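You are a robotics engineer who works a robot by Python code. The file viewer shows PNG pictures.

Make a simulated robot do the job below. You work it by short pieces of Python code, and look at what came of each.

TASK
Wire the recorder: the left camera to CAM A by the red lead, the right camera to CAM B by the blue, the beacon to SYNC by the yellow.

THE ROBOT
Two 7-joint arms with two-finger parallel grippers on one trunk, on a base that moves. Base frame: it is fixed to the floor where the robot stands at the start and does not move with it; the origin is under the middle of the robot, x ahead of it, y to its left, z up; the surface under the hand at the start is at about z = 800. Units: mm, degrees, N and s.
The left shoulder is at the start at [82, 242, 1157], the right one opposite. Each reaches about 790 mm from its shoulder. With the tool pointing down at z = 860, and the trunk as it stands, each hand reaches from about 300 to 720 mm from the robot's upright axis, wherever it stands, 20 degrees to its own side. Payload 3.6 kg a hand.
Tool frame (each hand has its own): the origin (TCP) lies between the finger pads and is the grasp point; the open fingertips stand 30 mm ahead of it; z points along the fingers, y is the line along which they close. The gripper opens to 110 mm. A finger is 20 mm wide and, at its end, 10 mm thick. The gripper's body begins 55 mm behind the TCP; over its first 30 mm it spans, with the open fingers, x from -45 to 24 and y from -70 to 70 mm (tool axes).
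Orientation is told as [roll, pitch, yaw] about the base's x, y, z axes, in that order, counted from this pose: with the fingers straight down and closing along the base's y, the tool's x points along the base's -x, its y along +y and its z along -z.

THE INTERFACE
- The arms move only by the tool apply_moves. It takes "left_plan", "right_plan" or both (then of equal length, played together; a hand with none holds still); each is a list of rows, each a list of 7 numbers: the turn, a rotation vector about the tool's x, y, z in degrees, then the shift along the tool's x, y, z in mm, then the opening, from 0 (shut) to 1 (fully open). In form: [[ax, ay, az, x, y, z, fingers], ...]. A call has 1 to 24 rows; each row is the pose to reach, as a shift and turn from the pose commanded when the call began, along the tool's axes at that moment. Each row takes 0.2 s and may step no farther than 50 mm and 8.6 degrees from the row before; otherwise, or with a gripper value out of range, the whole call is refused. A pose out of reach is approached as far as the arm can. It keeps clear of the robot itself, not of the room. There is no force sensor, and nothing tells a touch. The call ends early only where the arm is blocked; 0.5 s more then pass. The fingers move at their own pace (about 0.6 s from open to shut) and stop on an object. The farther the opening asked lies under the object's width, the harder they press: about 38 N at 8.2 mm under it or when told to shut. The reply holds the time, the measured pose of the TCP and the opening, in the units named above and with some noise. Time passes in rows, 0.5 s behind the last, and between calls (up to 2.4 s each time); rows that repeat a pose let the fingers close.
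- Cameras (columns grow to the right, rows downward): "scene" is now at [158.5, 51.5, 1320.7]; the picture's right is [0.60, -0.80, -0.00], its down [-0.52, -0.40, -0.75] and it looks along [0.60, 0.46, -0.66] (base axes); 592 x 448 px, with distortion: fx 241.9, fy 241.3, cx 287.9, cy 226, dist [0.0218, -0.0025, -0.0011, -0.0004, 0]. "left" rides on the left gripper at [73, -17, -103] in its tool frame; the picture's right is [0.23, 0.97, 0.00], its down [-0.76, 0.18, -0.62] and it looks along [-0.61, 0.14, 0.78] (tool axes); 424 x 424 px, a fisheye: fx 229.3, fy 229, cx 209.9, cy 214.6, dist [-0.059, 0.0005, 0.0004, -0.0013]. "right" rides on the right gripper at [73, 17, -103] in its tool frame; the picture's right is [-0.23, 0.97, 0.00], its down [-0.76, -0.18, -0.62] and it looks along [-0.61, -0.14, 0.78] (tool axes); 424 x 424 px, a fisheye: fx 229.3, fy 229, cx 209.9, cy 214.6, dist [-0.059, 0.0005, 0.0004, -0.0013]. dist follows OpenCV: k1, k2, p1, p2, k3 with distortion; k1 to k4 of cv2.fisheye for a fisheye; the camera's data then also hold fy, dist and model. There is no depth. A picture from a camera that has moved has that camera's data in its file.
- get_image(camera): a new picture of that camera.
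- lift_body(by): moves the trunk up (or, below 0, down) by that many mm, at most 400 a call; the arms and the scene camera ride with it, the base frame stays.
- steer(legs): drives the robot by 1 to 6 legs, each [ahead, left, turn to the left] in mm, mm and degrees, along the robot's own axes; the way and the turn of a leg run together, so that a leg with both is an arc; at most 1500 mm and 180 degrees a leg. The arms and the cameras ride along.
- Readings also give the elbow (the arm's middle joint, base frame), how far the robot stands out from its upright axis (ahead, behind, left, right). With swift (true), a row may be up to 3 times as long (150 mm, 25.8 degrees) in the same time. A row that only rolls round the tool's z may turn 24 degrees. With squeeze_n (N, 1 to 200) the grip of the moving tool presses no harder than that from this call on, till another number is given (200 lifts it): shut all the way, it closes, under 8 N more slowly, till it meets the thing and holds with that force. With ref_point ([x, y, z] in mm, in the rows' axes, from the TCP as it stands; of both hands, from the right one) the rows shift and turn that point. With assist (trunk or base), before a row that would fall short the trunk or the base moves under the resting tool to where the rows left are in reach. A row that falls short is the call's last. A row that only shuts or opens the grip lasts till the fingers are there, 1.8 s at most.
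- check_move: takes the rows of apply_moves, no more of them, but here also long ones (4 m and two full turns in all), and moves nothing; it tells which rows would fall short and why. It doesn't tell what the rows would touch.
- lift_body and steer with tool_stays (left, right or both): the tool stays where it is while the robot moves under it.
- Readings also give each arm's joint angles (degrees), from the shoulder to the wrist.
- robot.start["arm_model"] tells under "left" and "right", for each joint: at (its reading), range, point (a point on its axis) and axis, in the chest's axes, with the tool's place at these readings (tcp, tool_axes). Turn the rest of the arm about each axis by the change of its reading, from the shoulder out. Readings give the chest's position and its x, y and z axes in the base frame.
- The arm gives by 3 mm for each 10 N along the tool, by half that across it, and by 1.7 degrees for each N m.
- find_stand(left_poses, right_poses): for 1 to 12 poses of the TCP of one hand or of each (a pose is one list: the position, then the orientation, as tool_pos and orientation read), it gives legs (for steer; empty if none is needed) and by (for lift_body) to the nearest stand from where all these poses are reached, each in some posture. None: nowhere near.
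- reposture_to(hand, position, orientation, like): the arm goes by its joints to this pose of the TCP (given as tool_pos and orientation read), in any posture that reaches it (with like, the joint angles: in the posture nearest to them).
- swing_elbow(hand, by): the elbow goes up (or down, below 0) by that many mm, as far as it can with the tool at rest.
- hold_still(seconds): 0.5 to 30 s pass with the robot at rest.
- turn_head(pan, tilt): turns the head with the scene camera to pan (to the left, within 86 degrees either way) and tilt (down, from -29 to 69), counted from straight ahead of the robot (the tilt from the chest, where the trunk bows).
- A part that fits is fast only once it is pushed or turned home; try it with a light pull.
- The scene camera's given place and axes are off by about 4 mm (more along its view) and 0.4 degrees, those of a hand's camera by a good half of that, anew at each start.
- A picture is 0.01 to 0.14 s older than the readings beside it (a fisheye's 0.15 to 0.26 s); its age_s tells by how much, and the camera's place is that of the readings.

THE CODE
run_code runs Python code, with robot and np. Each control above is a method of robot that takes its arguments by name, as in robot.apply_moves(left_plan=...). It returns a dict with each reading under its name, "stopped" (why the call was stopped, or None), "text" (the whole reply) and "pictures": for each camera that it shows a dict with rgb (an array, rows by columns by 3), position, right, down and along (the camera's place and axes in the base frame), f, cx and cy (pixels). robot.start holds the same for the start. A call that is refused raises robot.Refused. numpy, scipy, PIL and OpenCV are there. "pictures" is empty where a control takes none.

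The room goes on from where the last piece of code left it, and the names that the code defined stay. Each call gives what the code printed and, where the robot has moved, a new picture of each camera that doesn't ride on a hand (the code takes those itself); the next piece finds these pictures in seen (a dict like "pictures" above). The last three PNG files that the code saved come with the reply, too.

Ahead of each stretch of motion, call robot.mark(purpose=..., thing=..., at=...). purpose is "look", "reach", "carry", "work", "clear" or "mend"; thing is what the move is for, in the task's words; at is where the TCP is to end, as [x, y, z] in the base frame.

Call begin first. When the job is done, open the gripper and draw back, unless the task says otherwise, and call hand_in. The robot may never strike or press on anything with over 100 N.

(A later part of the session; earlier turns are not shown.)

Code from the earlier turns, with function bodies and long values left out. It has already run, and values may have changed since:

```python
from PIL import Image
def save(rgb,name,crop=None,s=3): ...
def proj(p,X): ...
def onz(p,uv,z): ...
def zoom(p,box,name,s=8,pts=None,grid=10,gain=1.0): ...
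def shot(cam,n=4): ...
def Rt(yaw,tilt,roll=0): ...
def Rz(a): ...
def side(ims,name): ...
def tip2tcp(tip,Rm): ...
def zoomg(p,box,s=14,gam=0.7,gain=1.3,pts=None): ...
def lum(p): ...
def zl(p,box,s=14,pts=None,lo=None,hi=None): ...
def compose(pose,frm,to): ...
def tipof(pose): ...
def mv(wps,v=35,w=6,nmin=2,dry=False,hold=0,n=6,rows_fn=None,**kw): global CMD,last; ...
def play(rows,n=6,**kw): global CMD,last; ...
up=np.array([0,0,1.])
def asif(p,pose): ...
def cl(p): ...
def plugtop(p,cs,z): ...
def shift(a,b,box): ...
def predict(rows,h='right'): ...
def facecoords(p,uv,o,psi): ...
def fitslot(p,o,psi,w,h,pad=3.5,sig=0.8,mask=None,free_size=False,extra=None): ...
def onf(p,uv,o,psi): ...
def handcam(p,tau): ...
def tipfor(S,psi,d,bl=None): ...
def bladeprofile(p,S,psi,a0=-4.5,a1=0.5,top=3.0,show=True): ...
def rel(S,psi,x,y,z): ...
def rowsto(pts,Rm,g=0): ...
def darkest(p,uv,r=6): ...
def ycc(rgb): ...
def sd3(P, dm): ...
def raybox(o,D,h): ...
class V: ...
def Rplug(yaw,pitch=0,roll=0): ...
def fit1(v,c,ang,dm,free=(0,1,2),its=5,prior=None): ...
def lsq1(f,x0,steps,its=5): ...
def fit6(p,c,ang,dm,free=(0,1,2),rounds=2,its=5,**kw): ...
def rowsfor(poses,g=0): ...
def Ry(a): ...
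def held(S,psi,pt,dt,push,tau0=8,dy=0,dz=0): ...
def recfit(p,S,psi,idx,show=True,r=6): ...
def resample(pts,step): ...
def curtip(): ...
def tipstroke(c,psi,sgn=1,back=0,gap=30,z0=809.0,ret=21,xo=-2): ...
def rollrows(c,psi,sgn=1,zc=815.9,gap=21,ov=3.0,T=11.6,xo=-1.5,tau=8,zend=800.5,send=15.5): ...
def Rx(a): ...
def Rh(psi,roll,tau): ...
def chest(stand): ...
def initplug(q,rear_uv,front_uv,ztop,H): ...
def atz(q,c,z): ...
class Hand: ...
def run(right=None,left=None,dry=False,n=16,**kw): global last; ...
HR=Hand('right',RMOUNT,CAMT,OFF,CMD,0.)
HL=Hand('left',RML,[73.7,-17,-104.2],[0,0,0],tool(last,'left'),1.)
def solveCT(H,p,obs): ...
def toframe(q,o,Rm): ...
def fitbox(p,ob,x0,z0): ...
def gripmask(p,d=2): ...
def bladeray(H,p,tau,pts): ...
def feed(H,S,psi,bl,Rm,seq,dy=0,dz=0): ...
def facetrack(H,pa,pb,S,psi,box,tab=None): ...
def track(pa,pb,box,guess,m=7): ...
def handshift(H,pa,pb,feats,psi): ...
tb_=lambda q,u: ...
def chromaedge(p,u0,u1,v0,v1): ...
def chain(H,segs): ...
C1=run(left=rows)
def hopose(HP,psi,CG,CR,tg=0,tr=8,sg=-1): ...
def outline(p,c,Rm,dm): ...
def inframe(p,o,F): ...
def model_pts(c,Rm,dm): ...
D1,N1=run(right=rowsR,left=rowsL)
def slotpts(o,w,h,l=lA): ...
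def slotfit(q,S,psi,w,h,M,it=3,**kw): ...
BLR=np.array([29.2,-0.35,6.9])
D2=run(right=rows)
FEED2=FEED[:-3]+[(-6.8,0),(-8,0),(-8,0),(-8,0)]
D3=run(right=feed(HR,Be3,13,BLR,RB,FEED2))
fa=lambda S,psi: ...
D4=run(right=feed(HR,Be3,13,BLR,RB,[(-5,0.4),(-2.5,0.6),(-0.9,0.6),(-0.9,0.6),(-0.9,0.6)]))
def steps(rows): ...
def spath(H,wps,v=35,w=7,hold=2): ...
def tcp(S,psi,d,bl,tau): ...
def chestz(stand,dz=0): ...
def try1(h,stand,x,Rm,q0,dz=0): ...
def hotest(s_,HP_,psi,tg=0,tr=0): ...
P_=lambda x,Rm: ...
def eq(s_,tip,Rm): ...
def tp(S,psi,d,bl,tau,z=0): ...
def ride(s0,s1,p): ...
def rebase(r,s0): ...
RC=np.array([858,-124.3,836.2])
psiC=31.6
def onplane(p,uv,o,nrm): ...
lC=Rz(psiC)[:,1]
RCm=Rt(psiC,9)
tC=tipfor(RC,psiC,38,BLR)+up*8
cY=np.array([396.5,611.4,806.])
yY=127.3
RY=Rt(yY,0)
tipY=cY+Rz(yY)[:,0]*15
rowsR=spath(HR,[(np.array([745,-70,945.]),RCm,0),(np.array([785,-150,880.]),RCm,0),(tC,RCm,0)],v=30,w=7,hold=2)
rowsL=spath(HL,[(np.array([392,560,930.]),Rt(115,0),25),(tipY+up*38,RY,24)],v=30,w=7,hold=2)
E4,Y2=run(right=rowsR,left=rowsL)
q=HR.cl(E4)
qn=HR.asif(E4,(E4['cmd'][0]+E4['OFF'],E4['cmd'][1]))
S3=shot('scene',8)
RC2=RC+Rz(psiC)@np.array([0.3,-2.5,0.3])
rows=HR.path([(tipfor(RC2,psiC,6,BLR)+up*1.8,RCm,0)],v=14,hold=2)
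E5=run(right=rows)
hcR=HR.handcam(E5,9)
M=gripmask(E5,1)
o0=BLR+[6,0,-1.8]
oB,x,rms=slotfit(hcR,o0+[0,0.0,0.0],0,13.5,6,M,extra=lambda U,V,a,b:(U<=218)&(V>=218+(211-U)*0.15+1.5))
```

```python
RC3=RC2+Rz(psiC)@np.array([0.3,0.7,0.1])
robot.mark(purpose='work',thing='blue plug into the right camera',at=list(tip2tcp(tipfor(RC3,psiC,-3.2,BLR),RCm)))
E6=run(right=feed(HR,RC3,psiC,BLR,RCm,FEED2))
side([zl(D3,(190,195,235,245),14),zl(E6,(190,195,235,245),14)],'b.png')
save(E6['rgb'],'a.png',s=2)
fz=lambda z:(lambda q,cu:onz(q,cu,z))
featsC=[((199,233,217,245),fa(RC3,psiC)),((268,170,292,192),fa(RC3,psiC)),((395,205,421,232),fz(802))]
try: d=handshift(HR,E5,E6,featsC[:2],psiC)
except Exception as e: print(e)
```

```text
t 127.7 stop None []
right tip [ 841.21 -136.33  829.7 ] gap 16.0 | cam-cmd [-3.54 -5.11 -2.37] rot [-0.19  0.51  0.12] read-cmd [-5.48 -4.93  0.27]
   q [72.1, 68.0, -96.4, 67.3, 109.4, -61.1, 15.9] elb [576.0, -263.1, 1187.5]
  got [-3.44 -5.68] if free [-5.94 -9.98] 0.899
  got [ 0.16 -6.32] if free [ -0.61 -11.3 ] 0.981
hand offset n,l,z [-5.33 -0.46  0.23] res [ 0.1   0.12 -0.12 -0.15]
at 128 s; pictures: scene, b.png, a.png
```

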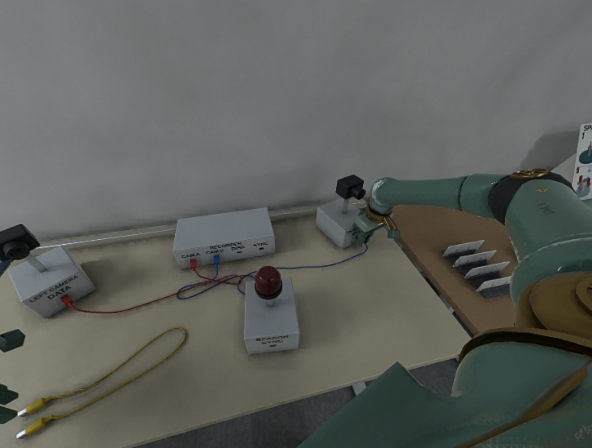

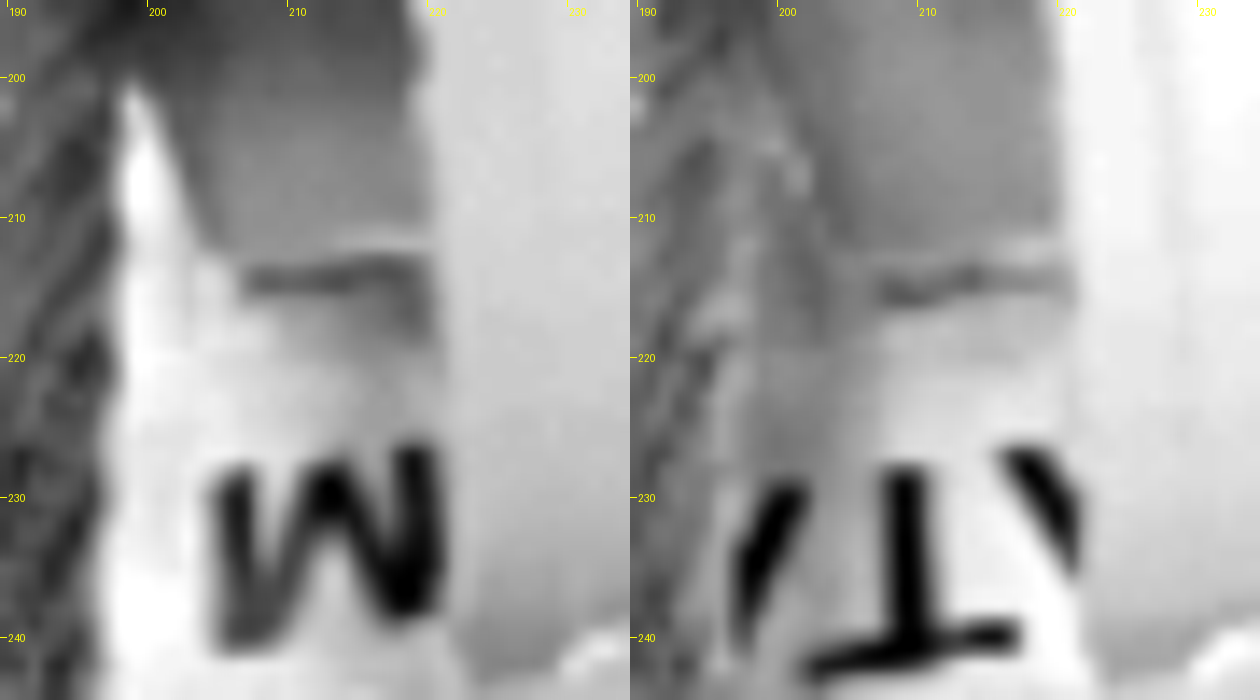

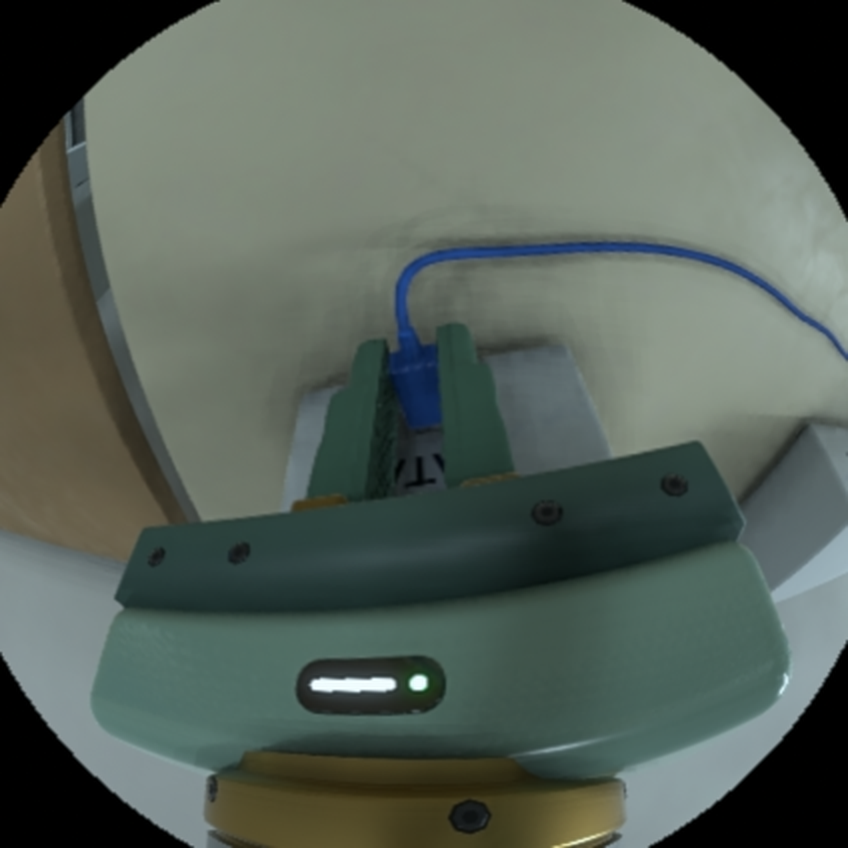

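```python
robot.mark(purpose='work',thing='blue plug in the right camera (light pull)',at=list(tip2tcp(tipfor(RC3,psiC,-0.5,BLR),RCm)))
E7=run(right=feed(HR,RC3,psiC,BLR,RCm,[(-5,0.1),(-2.3,0.2),(-0.5,0.2),(-0.5,0.2),(-0.5,0.2)],dy=-0.2))
side([zl(E6,(190,195,235,245),14),zl(E7,(190,195,235,245),14)],'b.png')
print(track(E6,E7,(200,225,218,244),(0,0)))
d=handshift(HR,E5,E7,featsC[:2],psiC)
```

```text
t 128.8 stop None []
right tip [ 834.93 -140.43  829.9 ] gap 16.0 | cam-cmd [ 1.64 -0.61 -1.89] rot [0.12 0.16 0.05] read-cmd [-0.29 -1.43 -1.23]
   q [71.9, 69.0, -96.3, 68.8, 108.6, -60.1, 16.4] elb [575.0, -266.9, 1189.8]
(array([-0.08,  1.05]), 0.9774026325188359)
  got [-3.51 -4.73] if free [-2.94 -3.9 ] 0.923
  got [-0.46 -6.08] if free [-0.35 -5.07] 0.974
hand offset n,l,z [ 1.23  0.11 -0.17] res [-0.01 -0.01  0.01  0.01]
at 129 s; pictures: scene, b.png
```

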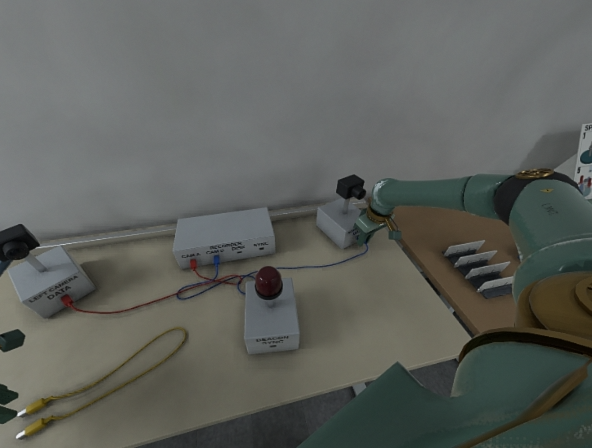

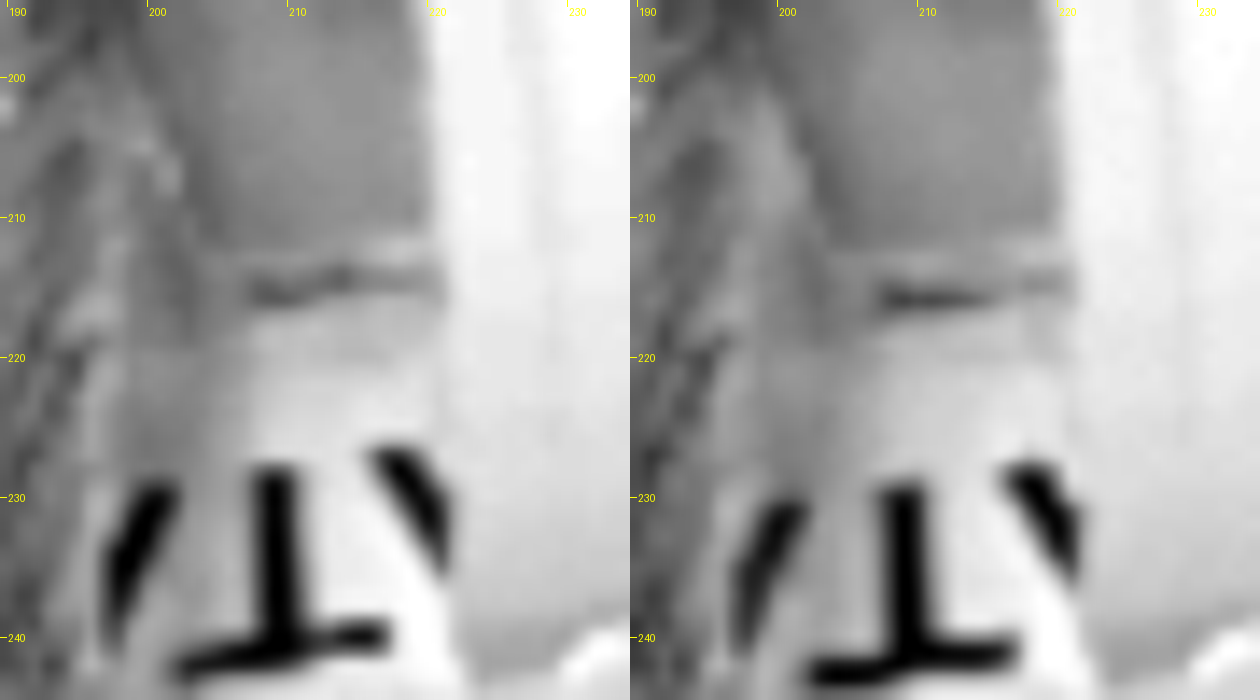

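```python
def cbedge(p,u0,u1,v0,v1):
    Cb=ycc(p['rgb'])[...,2]; out=[]
    for u in range(u0,u1):
        col=Cb[v0:v1,u]; h=(col[:2].mean()+col[-2:].mean())/2; k=np.where(col<h)[0][0]; out.append(v0+k-1+(col[k-1]-h)/(col[k-1]-col[k]))
    return np.mean(out)
def darkline(p,u0,u1,v0,v1):
    Y=lum(p); out=[]
    for u in range(u0,u1):
        col=Y[v0:v1,u]; base=np.linspace(col[0],col[-1],len(col)); w=np.clip(base-col,0,None); out.append((w*np.arange(v0,v1)).sum()/w.sum())
    return np.mean(out)
for nm,p in [('D2',D2),('D3',D3),('D4',D4),('E5',E5),('E6',E6),('E7',E7)]:
    print(nm,'plug edge',round(cbedge(p,208,218,206,220),2),'dark line',round(darkline(p,209,217,213 if nm[0]=='E' else 212,219),2), lum(p)[209:221,209:217].mean(1).round(0))
side([zoomg(E6,(185,165,235,245),11,gain=1.6),zoomg(E7,(185,165,235,245),11,gain=1.6),zoomg(D4,(185,165,235,245),11,gain=1.6)],'b.png')
```

```text
code127:9: RuntimeWarning: invalid value encountered in scalar divide
  col=Y[v0:v1,u]; base=np.linspace(col[0],col[-1],len(col)); w=np.clip(base-col,0,None); out.append((w*np.arange(v0,v1)).sum()/w.sum())
D2 plug edge 212.93 dark line nan [40. 40. 41. 46. 58. 65. 70. 71. 61. 45. 33. 30.]
D3 plug edge 212.65 dark line 214.66 [38. 39. 41. 42. 36. 28. 28. 36. 39. 41. 43. 44.]
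D4 plug edge 212.64 dark line 214.69 [38. 38. 40. 41. 36. 28. 27. 33. 35. 36. 37. 41.]
E5 plug edge 212.84 dark line nan [45. 45. 45. 48. 56. 62. 66. 67. 56. 39. 25. 23.]
E6 plug edge 212.6 dark line 215.1 [36. 36. 36. 38. 38. 32. 30. 35. 43. 47. 47. 47.]
E7 plug edge 212.6 dark line 215.74 [37. 37. 37. 39. 41. 40. 34. 28. 39. 47. 49. 49.]
at 129 s; pictures: b.png
```

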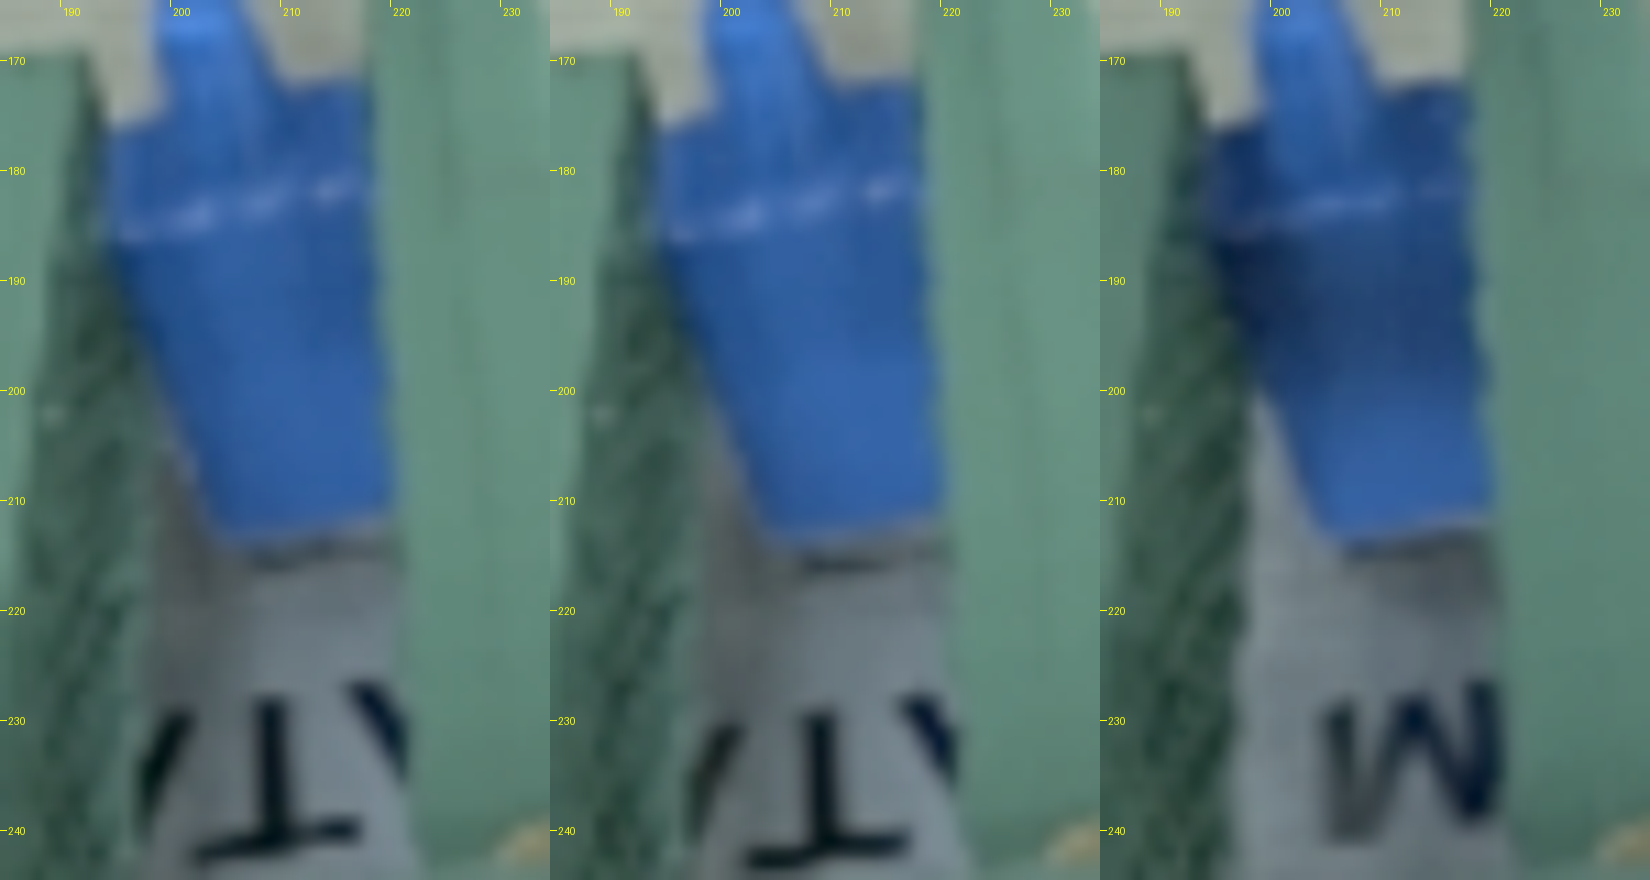

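```python
E8=run(right=feed(HR,RC3,psiC,BLR,RCm,[(0.7,0.2),(0.7,0.2),(0.7,0.2)],dy=-0.2))
print(track(E7,E8,(200,226,218,244),(0,0)))
d=handshift(HR,E5,E8,featsC[:2],psiC)
side([zl(E7,(190,195,235,245),14),zl(E8,(190,195,235,245),14)],'b.png')
```

```text
t 129.5 stop None []
right tip [ 833.91 -141.06  829.9 ] gap 16.0 | cam-cmd [-0.11 -1.61 -1.43] rot [0.18 0.21 0.04] read-cmd [-2.47 -3.01 -0.83]
   q [71.8, 69.3, -96.4, 69.3, 108.5, -60.0, 16.4] elb [572.1, -268.6, 1192.8]
(array([0.38, 2.73]), 0.9629483899459838)
  got [-2.98 -1.99] if free [-2.52 -2.86] 0.954
  got [-0.3  -3.06] if free [-0.4 -4. ] 0.981
hand offset n,l,z [-0.12  0.28 -0.77] res [ 0.14  0.18 -0.17 -0.21]
at 130 s; pictures: scene, b.png
```

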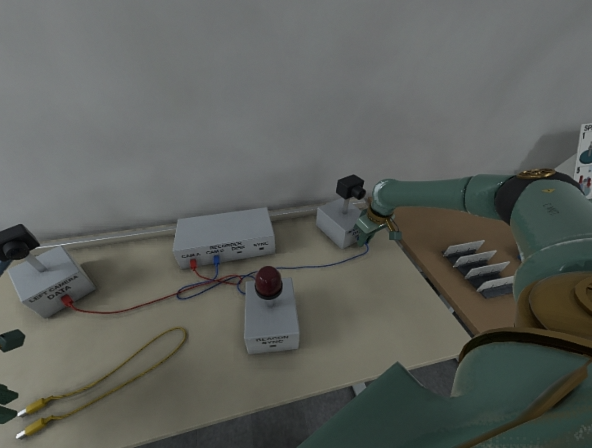

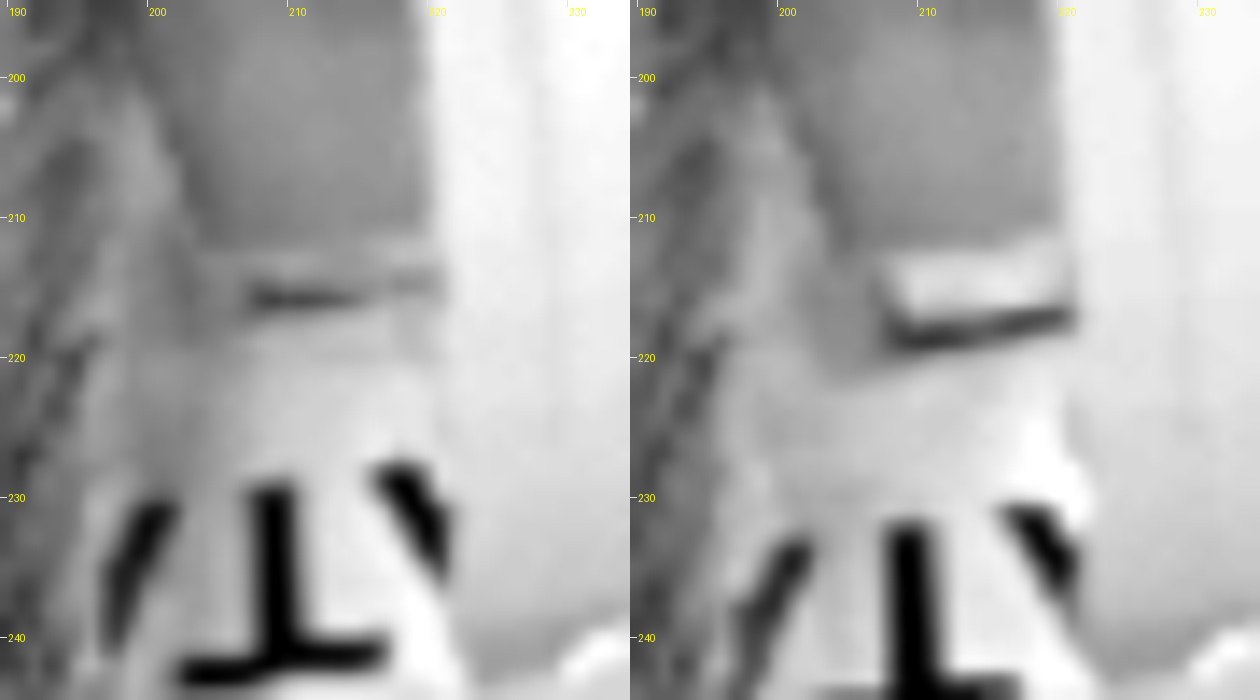

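```python
side([zoomg(E8,(135,165,320,260),7,gain=1.5)],'a.png')
hc8=HR.handcam(E8,9)
side([zl(E8,(198,205,228,228),30,pts=np.r_[proj(hc8,slotpts(BLR+[0.8,0,0],13.5,6,np.array([0,1.,0])))]),zl(E5,(198,205,228,228),30)],'b.png')
# blade length from the table pictures
for p,tipuv,fr in [(C1,(205.6,169.7),(207.6,160.2))]:
    qq=HL.cl(p); a=onz(qq,tipuv,812.6); b=onz(qq,fr,814.7); print('blade length',(a-b)@Rz(100.6)[:,0])
def edgefit(p,u0,u1,vg,slope,sign=1,hw=4):
    Y=lum(p); out=[]
    for u in range(u0,u1):
        v0=int(round(vg+slope*(u-u0))); col=Y[v0-hw:v0+hw+1,u]; g=sign*np.diff(col); k=g.argmax(); k=np.clip(k,1,len(g)-2); off=0.5*(g[k-1]-g[k+1])/(g[k-1]-2*g[k]+g[k+1]); out.append((u,v0-hw+k+0.5+np.clip(off,-1,1)))
    return np.array(out)
for p in (E5,E8):
    qq=HR.cl(p)
    print([ (uv,np.round(Rz(psiC).T@(onz(qq,uv,802.7)-RC3),1)) for uv in ([(154.3,203.2),(282,179.7)] if p is E5 else [(152,200),(282.5,176.3)])])
side([zl(E5,(145,190,175,215),20),zl(E5,(245,168,295,193),20)],'c.png')
```

```text
blade length 9.340009274400837
[((154.3, 203.2), array([  1.3, -59.5, -33.9])), ((282, 179.7), array([  2.7,  57.8, -33.9]))]
[((152, 200), array([  1.4, -58.6, -33.9])), ((282.5, 176.3), array([  3.4,  58.5, -33.9]))]
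at 130 s; pictures: a.png, b.png, c.png
```

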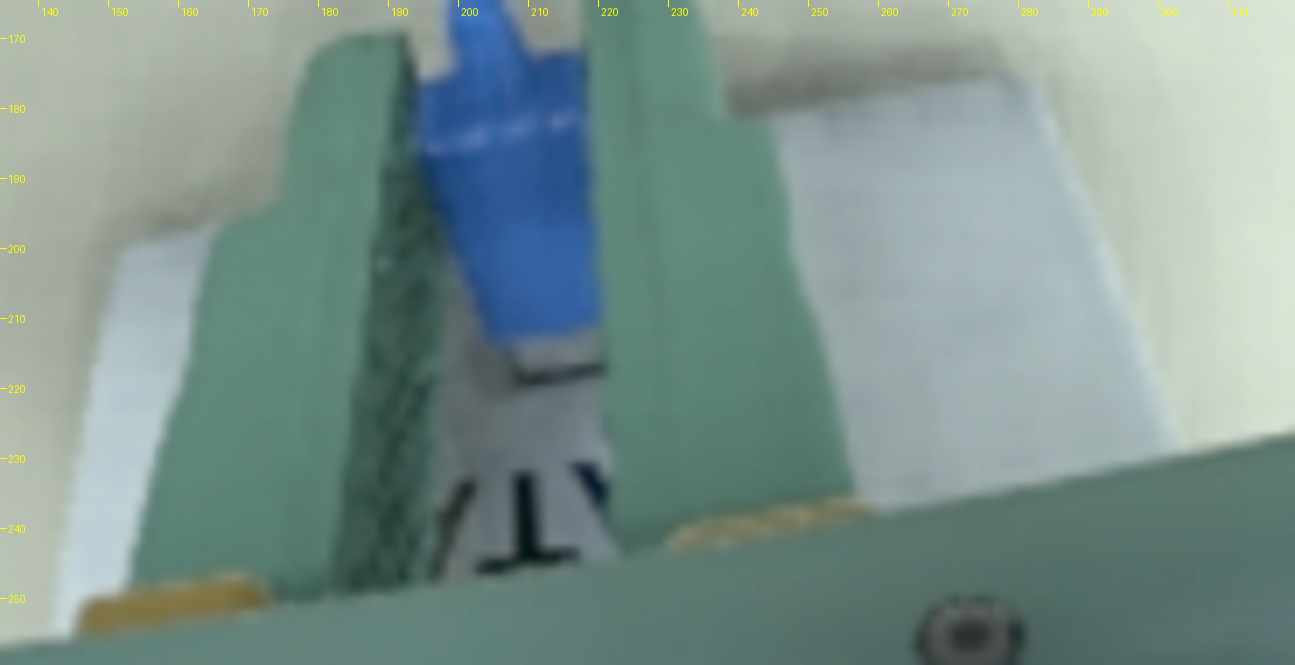

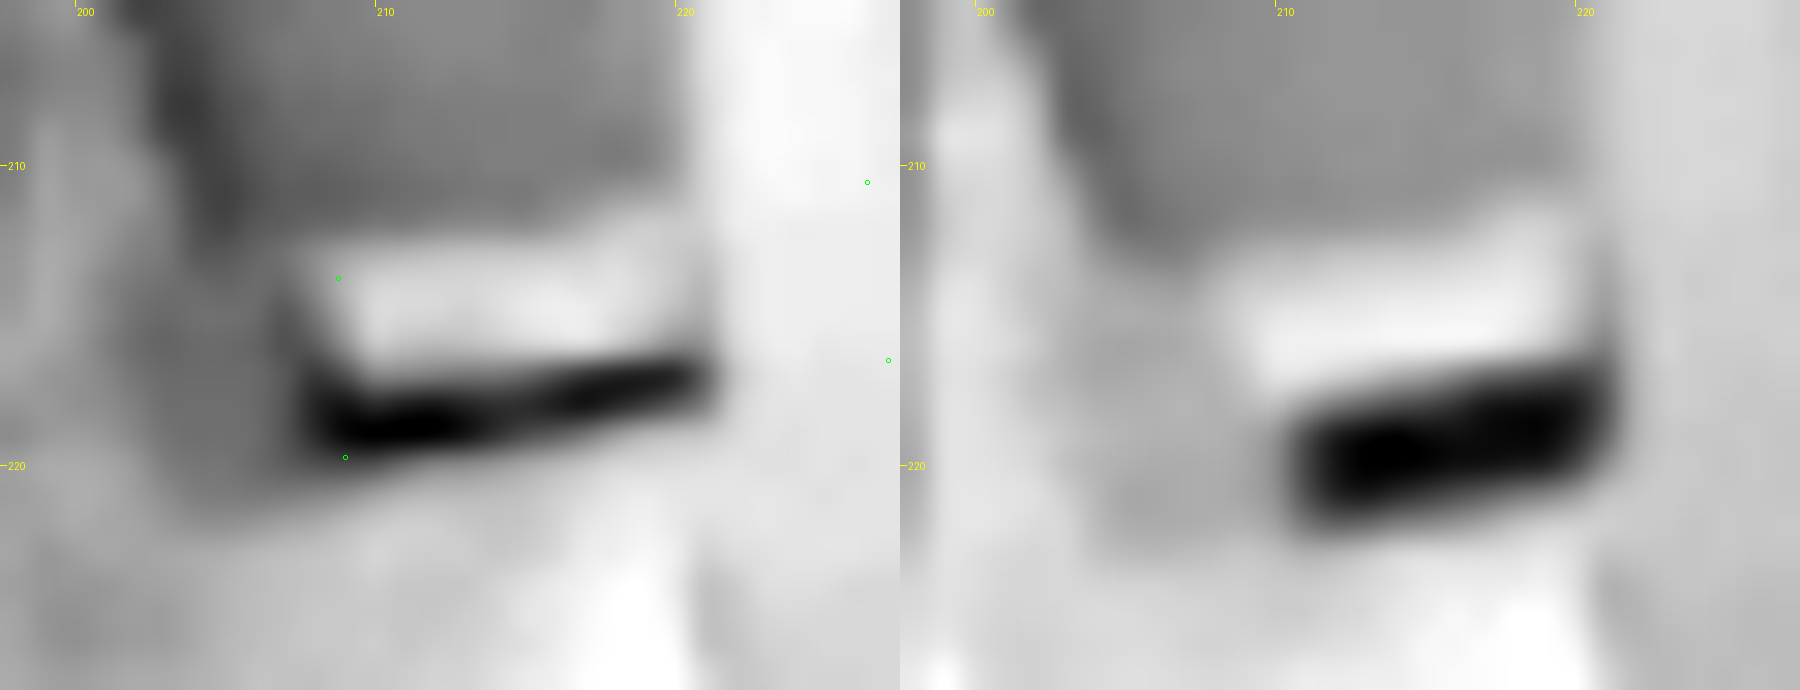

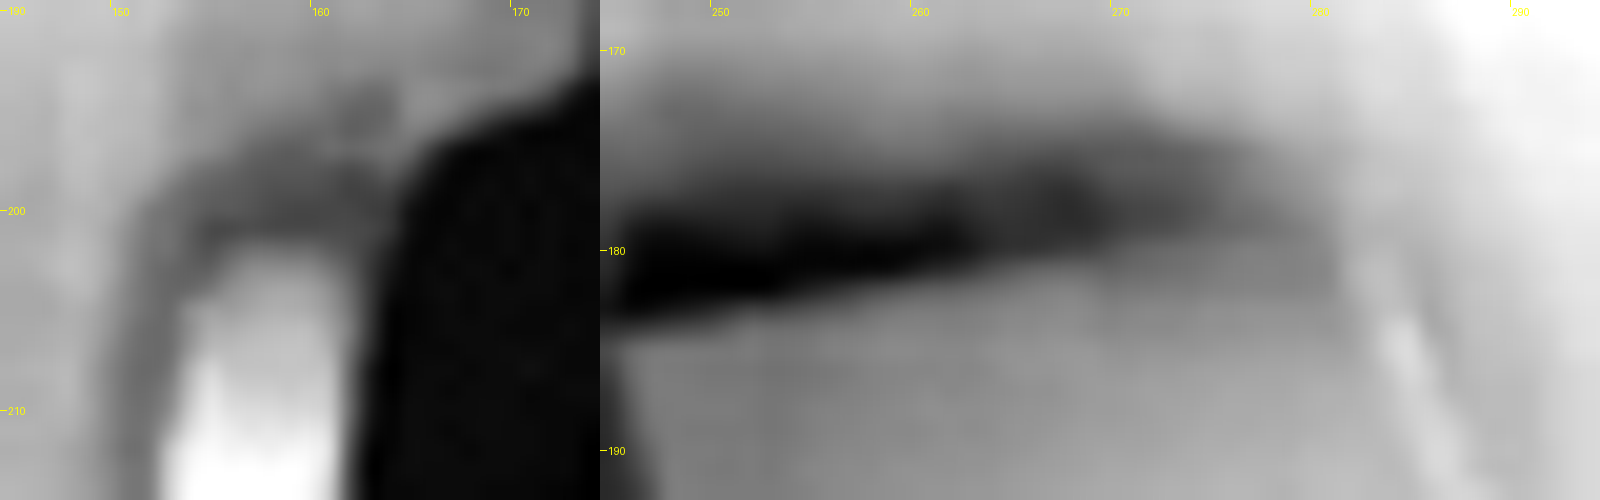

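```python
psiC2=30.9; RCm2=Rt(psiC2,9); RC4=RC3+Rz(psiC)@np.array([0,-0.5,0.8])
robot.mark(purpose='work',thing='blue plug into the right camera, pressed home again',at=list(tip2tcp(tipfor(RC4,psiC2,-3.5,BLR),RCm2)))
logs=[]
def lab(p): 
    g,cc=track(E6,p,(200,225,218,244),(0,0)); return g
for seq in ([(3,0.3),(3,0.5),(1,0.3),(-1,0),(-2.5,0),(-4,0),(-4,0),(-4,0)],[(-6,0),(-6,0),(-6,0)],[(-8,0),(-8,0),(-8,0)]):
    p=run(right=feed(HR,RC4,psiC2,BLR,RCm2,seq)); logs.append(p)
    print('   delta',seq[-1][0],'label shift from E6',lab(p),'edge',round(cbedge(p,208,218,206,220),2)); handshift(HR,E5,p,featsC[:2],psiC)
side([zl(p,(195,200,230,245),12) for p in [E6]+logs],'b.png')
```

```text
t 131.2 stop None []
right tip [ 837.91 -138.59  830.5 ] gap 16.0 | cam-cmd [-1.79 -3.54 -2.07] rot [-0.13  0.53 -0.01] read-cmd [-4.25 -3.73  0.07]
   q [71.9, 68.5, -96.2, 68.2, 108.9, -61.0, 17.2] elb [574.2, -261.8, 1188.5]
   delta -4 label shift from E6 [0.95 1.37] edge 212.52
  got [-2.49 -4.42] if free [-3.64 -7.28] 0.964
  got [ 0.67 -6.07] if free [-0.17 -8.94] 0.981
hand offset n,l,z [-2.23 -0.28 -0.96] res [ 0.09  0.12 -0.11 -0.14]
t 131.9 stop None []
right tip [ 839.63 -137.56  830.5 ] gap 16.0 | cam-cmd [-1.5  -3.02 -1.93] rot [-0.17  0.62  0.06] read-cmd [-5.56 -4.15 -0.83]
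   q [71.9, 68.2, -96.1, 67.7, 109.2, -61.3, 16.9] elb [572.5, -260.5, 1187.5]
   delta -6 label shift from E6 [0.42 0.62] edge 212.53
  got [-2.99 -5.09] if free [-4.41 -9.01] 0.943
  got [ 0.42 -6.47] if free [ -0.3  -10.67] 0.979
hand offset n,l,z [-3.68 -0.11 -0.74] res [ 0.13  0.17 -0.16 -0.2 ]
t 132.6 stop None []
right tip [ 841.35 -136.53  830.5 ] gap 16.0 | cam-cmd [-3.63 -5.66 -2.08] rot [-0.24  0.83  0.2 ] read-cmd [-5.38 -4.28 -0.63]
   q [71.9, 67.9, -96.0, 67.1, 109.5, -61.6, 16.6] elb [576.0, -261.8, 1185.7]
   delta -8 label shift from E6 [ 0.14 -0.28] edge 212.5
  got [-3.3  -5.82] if free [ -5.24 -10.7 ] 0.917
  got [ 0.09 -7.38] if free [ -0.47 -12.22] 0.977
hand offset n,l,z [-4.62 -0.12 -0.62] res [-0.01 -0.01  0.01  0.02]
at 133 s; pictures: scene, b.png
```

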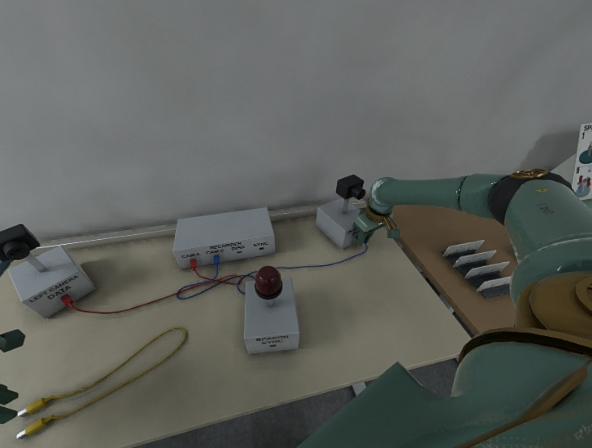

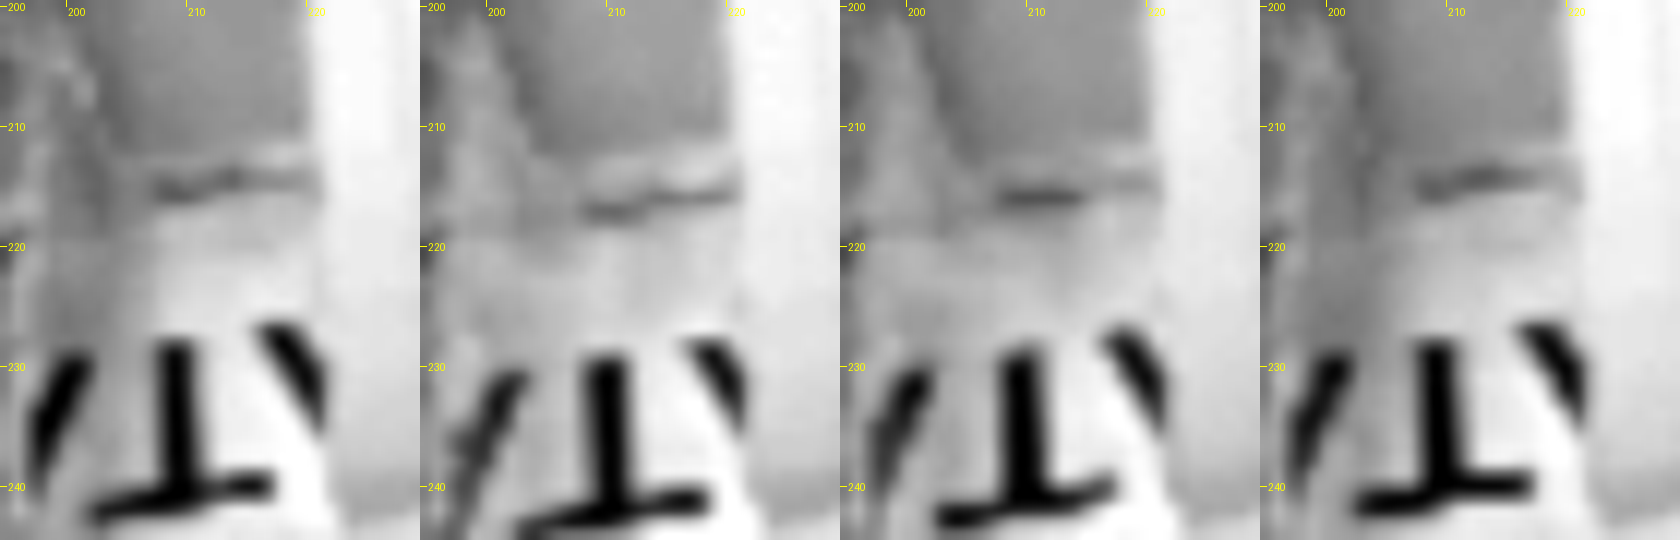

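```python
for seq in ([(-10,0)]*3,[(-11.5,0)]*3):
    p=run(right=feed(HR,RC4,psiC2,BLR,RCm2,seq,dz=-0.3)); logs.append(p)
    print('   delta',seq[-1][0],'label shift from E6',lab(p),'edge',round(cbedge(p,208,218,206,220),2)); handshift(HR,E5,p,featsC[:2],psiC)
side([zoomg(p,(190,165,230,245),10,gain=1.7) for p in logs[-3:]],'b.png')
side([zl(p,(195,200,230,245),12) for p in logs[-3:]+[D3]],'a.png')
```

```text
t 133.3 stop None []
right tip [ 843.06 -135.5   830.2 ] gap 16.0 | cam-cmd [-3.6  -3.65 -0.67] rot [-0.33  0.93  0.19] read-cmd [-5.8  -4.61  0.77]
   q [71.9, 67.5, -95.9, 66.6, 109.7, -62.0, 16.5] elb [578.9, -260.4, 1187.6]
   delta -10 label shift from E6 [-0.21 -1.24] edge 212.58
  got [-3.68 -6.65] if free [ -5.96 -12.17] 0.904
  got [-0.14 -7.78] if free [ -0.39 -13.81] 0.965
hand offset n,l,z [-6.33  0.06  0.23] res [ 0.04  0.06 -0.05 -0.07]
t 134.2 stop None []
right tip [ 844.35 -134.73  830.2 ] gap 16.0 | cam-cmd [-3.66 -3.97 -2.18] rot [-0.23  0.84  0.05] read-cmd [-6.48 -4.98  1.07]
   q [72.0, 67.2, -95.8, 66.2, 109.7, -61.9, 16.4] elb [578.3, -258.0, 1186.4]
   delta -11.5 label shift from E6 [-1.21 -3.6 ] edge 212.49
  got [-4.58 -9.11] if free [ -6.45 -13.66] 0.808
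  got [  0.84 -10.89] if free [ -0.47 -15.62] 0.982
hand offset n,l,z [-3.71 -0.39 -1.23] res [ 0.19  0.25 -0.24 -0.3 ]
at 134 s; pictures: scene, b.png, a.png
```

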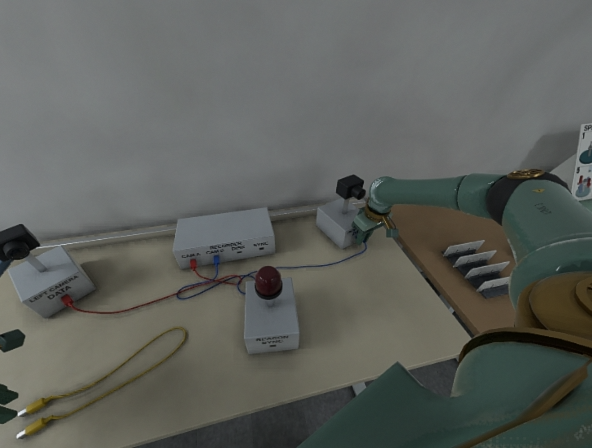

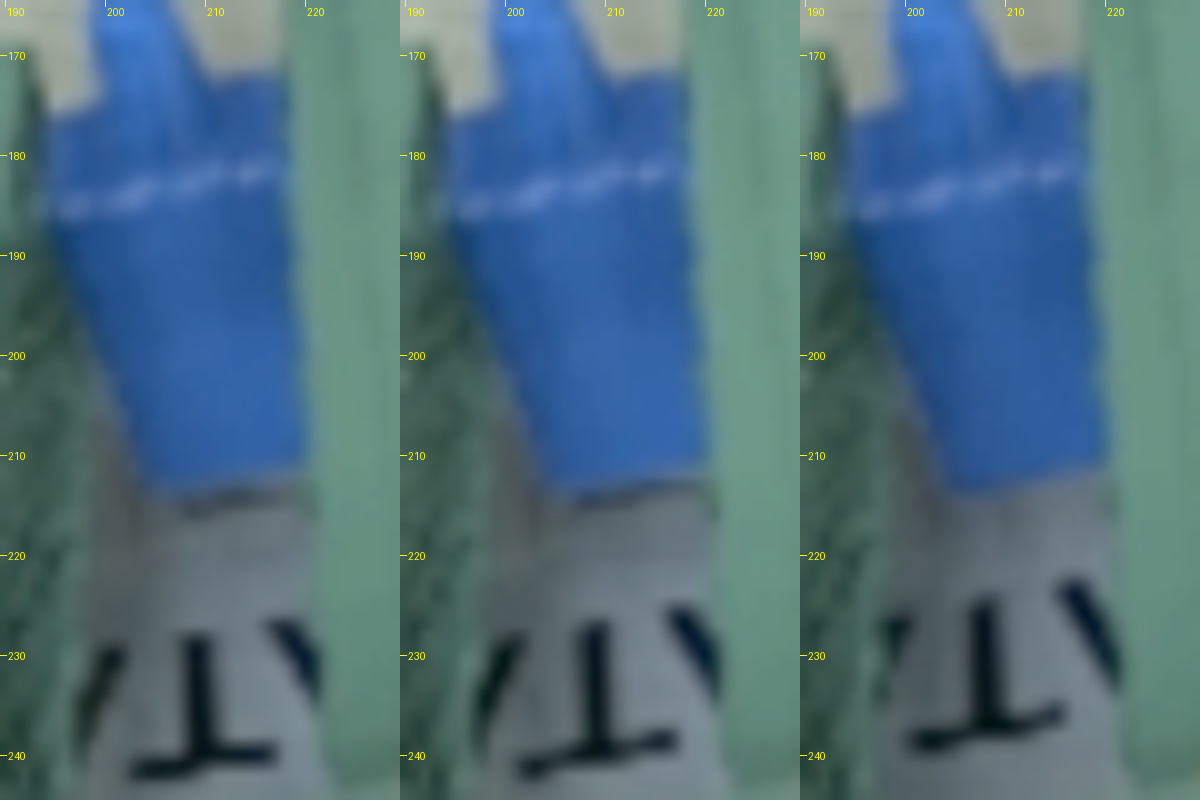

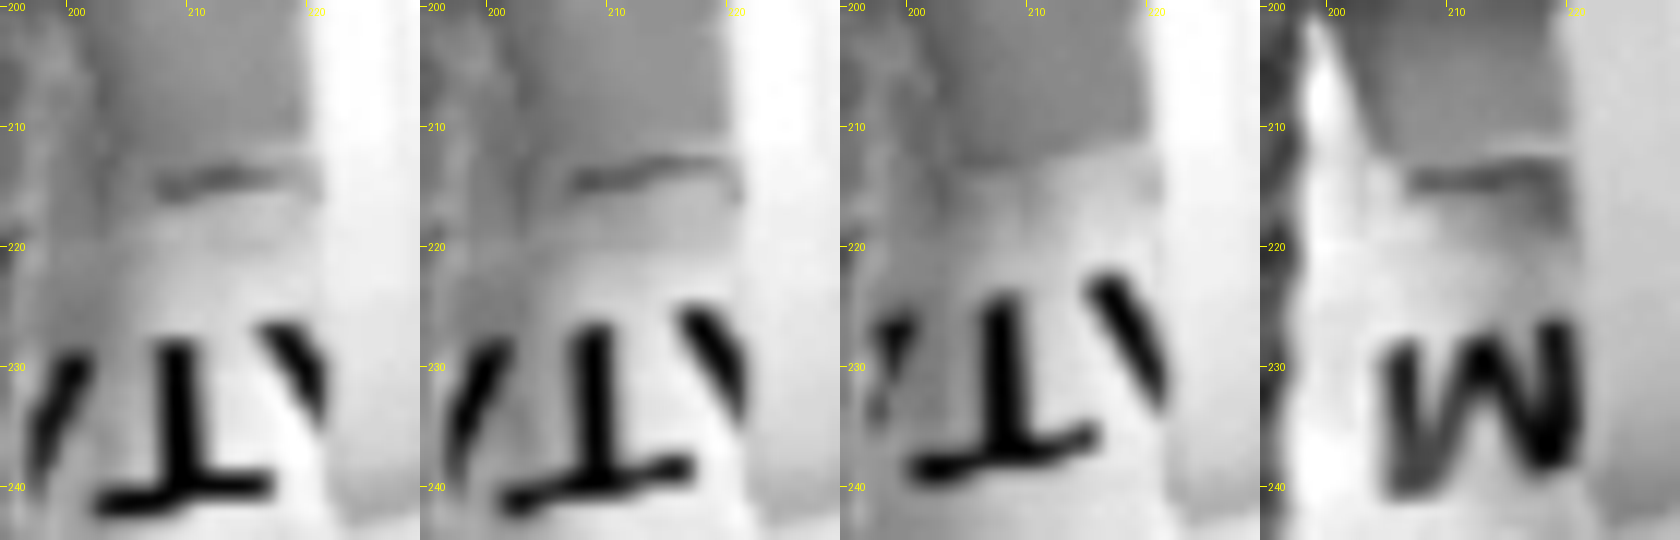

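```python
def lab2(pa,p): 
    return track(pa,p,(201,221,217,241),(0,0))
for seq in ([(-13.3,0)]*3,):
    p=run(right=feed(HR,RC4,psiC2,BLR,RCm2,seq,dz=-0.3)); logs.append(p)
    print('   delta',seq[-1][0],'label shift from before',lab2(logs[-2],p),'edge',round(cbedge(p,208,218,206,220),2)); handshift(HR,E5,p,featsC[:2],psiC)
side([zoomg(p,(190,165,230,245),10,gain=1.7) for p in logs[-3:]],'b.png')
S4=shot('scene',8); side([zoomg(S3,(310,170,400,265),7),zoomg(S4,(310,170,400,265),7)],'a.png')
```

```text
t 134.9 stop None []
right tip [ 845.89 -133.81  830.2 ] gap 16.0 | cam-cmd [-4.53 -4.06 -1.35] rot [-0.39  0.89  0.31] read-cmd [-7.43 -5.1  -0.13]
   q [72.0, 66.8, -95.7, 65.5, 110.1, -62.2, 16.0] elb [581.4, -255.5, 1185.7]
   delta -13.3 label shift from before (array([-0.38, -1.04]), 0.9760255934119457) edge 212.33
  got [ -5.02 -10.24] if free [ -7.28 -15.39] 0.731
  got [  1.42 -11.76] if free [ -0.49 -16.95] 0.977
hand offset n,l,z [-3.68 -0.69 -1.82] res [ 0.24  0.31 -0.29 -0.38]
at 135 s; pictures: scene, b.png, a.png
```

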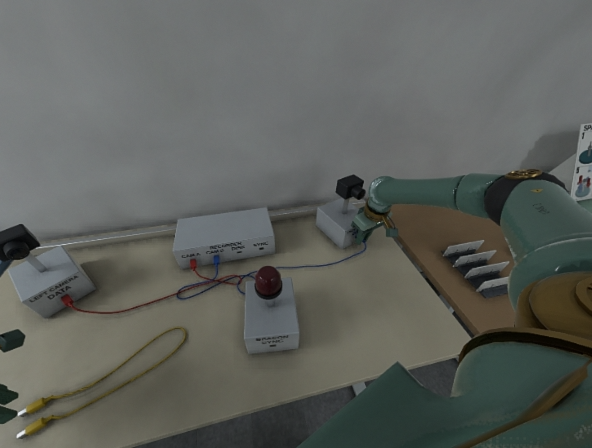

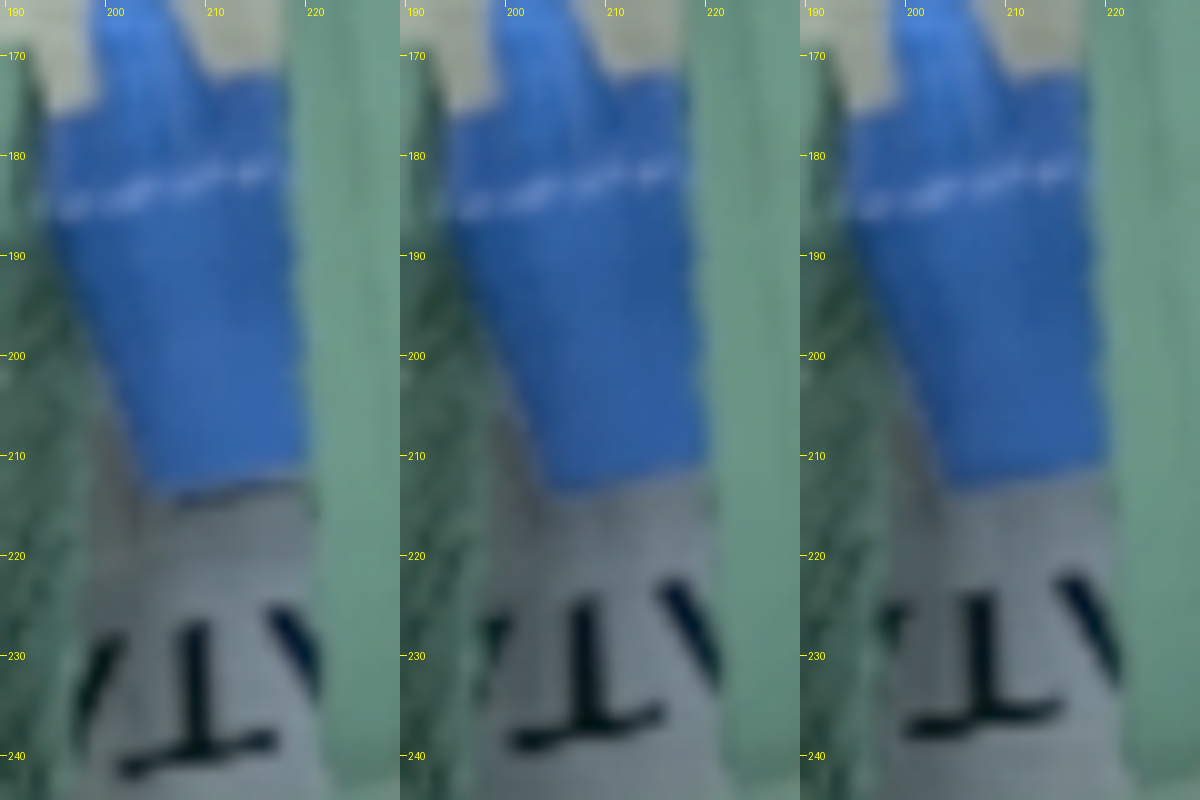

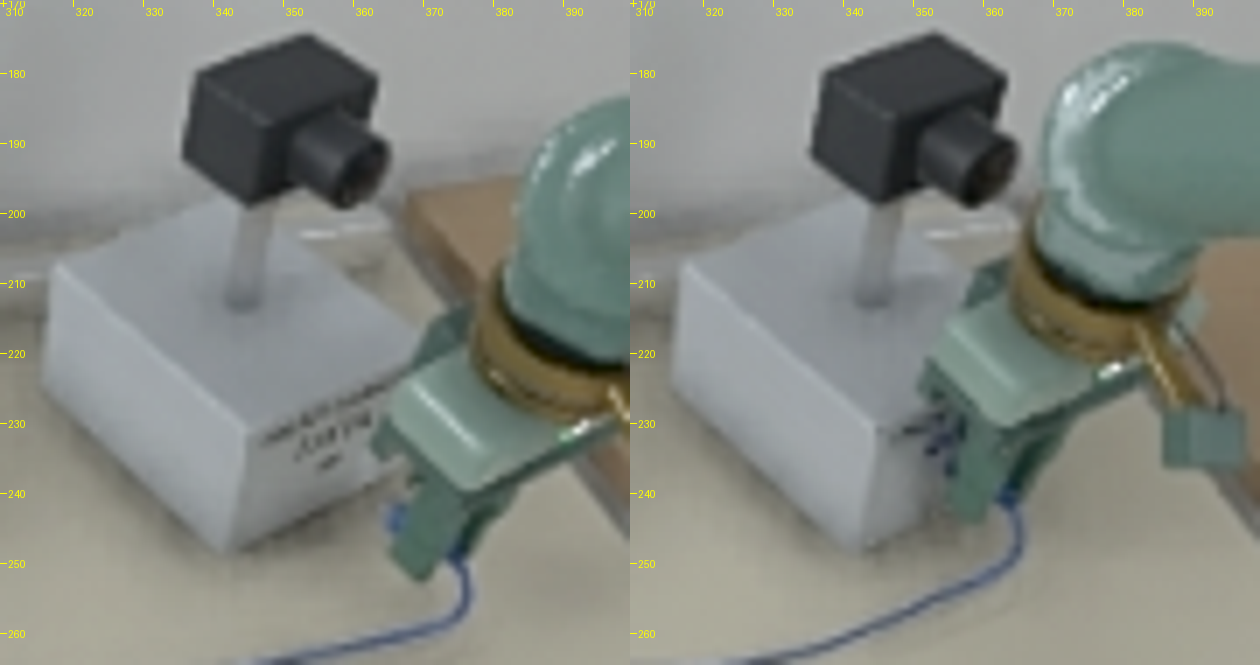

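```python
def labelgap(p,pref,box,S_ref,tau=9,H=HR):
    """label patch known in pref (with the slot centre S_ref in the hand frame); gives the face's x in p if the plug's axis is on the slot's"""
    h0=H.handcam(pref,tau); cu=np.array([(box[0]+box[2]-1)/2,(box[1]+box[3]-1)/2]); X=onf(h0,cu,S_ref,0)-S_ref; return cu,X
S5h=BLR+[6,0.28,-1.89]
cu,XL=labelgap(E5,E5,(204,232,217,243),S5h); print(XL)
def facex(p,guess):
    g,cc=track(E5,p,(204,232,217,243),guess); hp=HR.handcam(p,9); P=onz(hp,cu+g,BLR[2]+XL[2]); return P-XL,cc
for nm,p,gs in [('E6',E6,(-3,-6)),('E7',E7,(-3,-5)),('E8',E8,(-3,-2))]+[(str(i),p,gs) for i,(p,gs) in enumerate(zip(logs,[(-2,-4),(-3,-5),(-3,-6),(-4,-7),(-5,-9),(-5,-10)]))]:
    P,cc=facex(p,gs); print(nm,'face x',P.round(2),'blade in',round(BLR[0]-P[0],2),round(cc,2))
print('shoulder x',onz(HR.handcam(logs[-1],9),(212.5,212.4),BLR[2]+5.8))
p=run(right=feed(HR,RC4,psiC2,BLR,RCm2,[(-15,0)]*3,dz=-0.3)); logs.append(p)
print(lab2(logs[-2],p),facex(p,(-5,-10)),round(cbedge(p,208,218,206,220),2))
side([zoomg(p,(190,165,230,245),10,gain=1.7) for p in logs[-3:]],'b.png')
```

```text
[ 0.   -7.92 16.79]
E6 face x [26.04 -0.39  6.9 ] blade in 3.16 0.92
E7 face x [27.02 -0.71  6.9 ] blade in 2.18 0.94
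E8 face x [29.95 -1.08  6.9 ] blade in -0.75 0.97
0 face x [27.37 -0.07  6.9 ] blade in 1.83 0.98
1 face x [26.67 -0.23  6.9 ] blade in 2.53 0.98
2 face x [25.87 -0.26  6.9 ] blade in 3.33 0.93
3 face x [24.72 -0.27  6.9 ] blade in 4.48 0.92
4 face x [22.06 -0.35  6.9 ] blade in 7.14 0.94
5 face x [21.07 -0.46  6.9 ] blade in 8.13 0.92
shoulder x [20.01 -2.4  12.7 ]
t 135.6 stop None []
right tip [ 847.35 -132.94  830.2 ] gap 16.0 | cam-cmd [-4.92 -5.68 -1.72] rot [-0.46  0.92  0.28] read-cmd [-8.79 -5.98 -0.03]
   q [72.0, 66.6, -95.6, 65.2, 110.3, -62.5, 15.9] elb [583.9, -254.9, 1184.6]
(array([ 0.01, -0.1 ]), 0.9966292403572186) (array([20.95, -0.42,  6.9 ]), 0.9357199192023035) 212.3
at 136 s; pictures: scene, b.png
```

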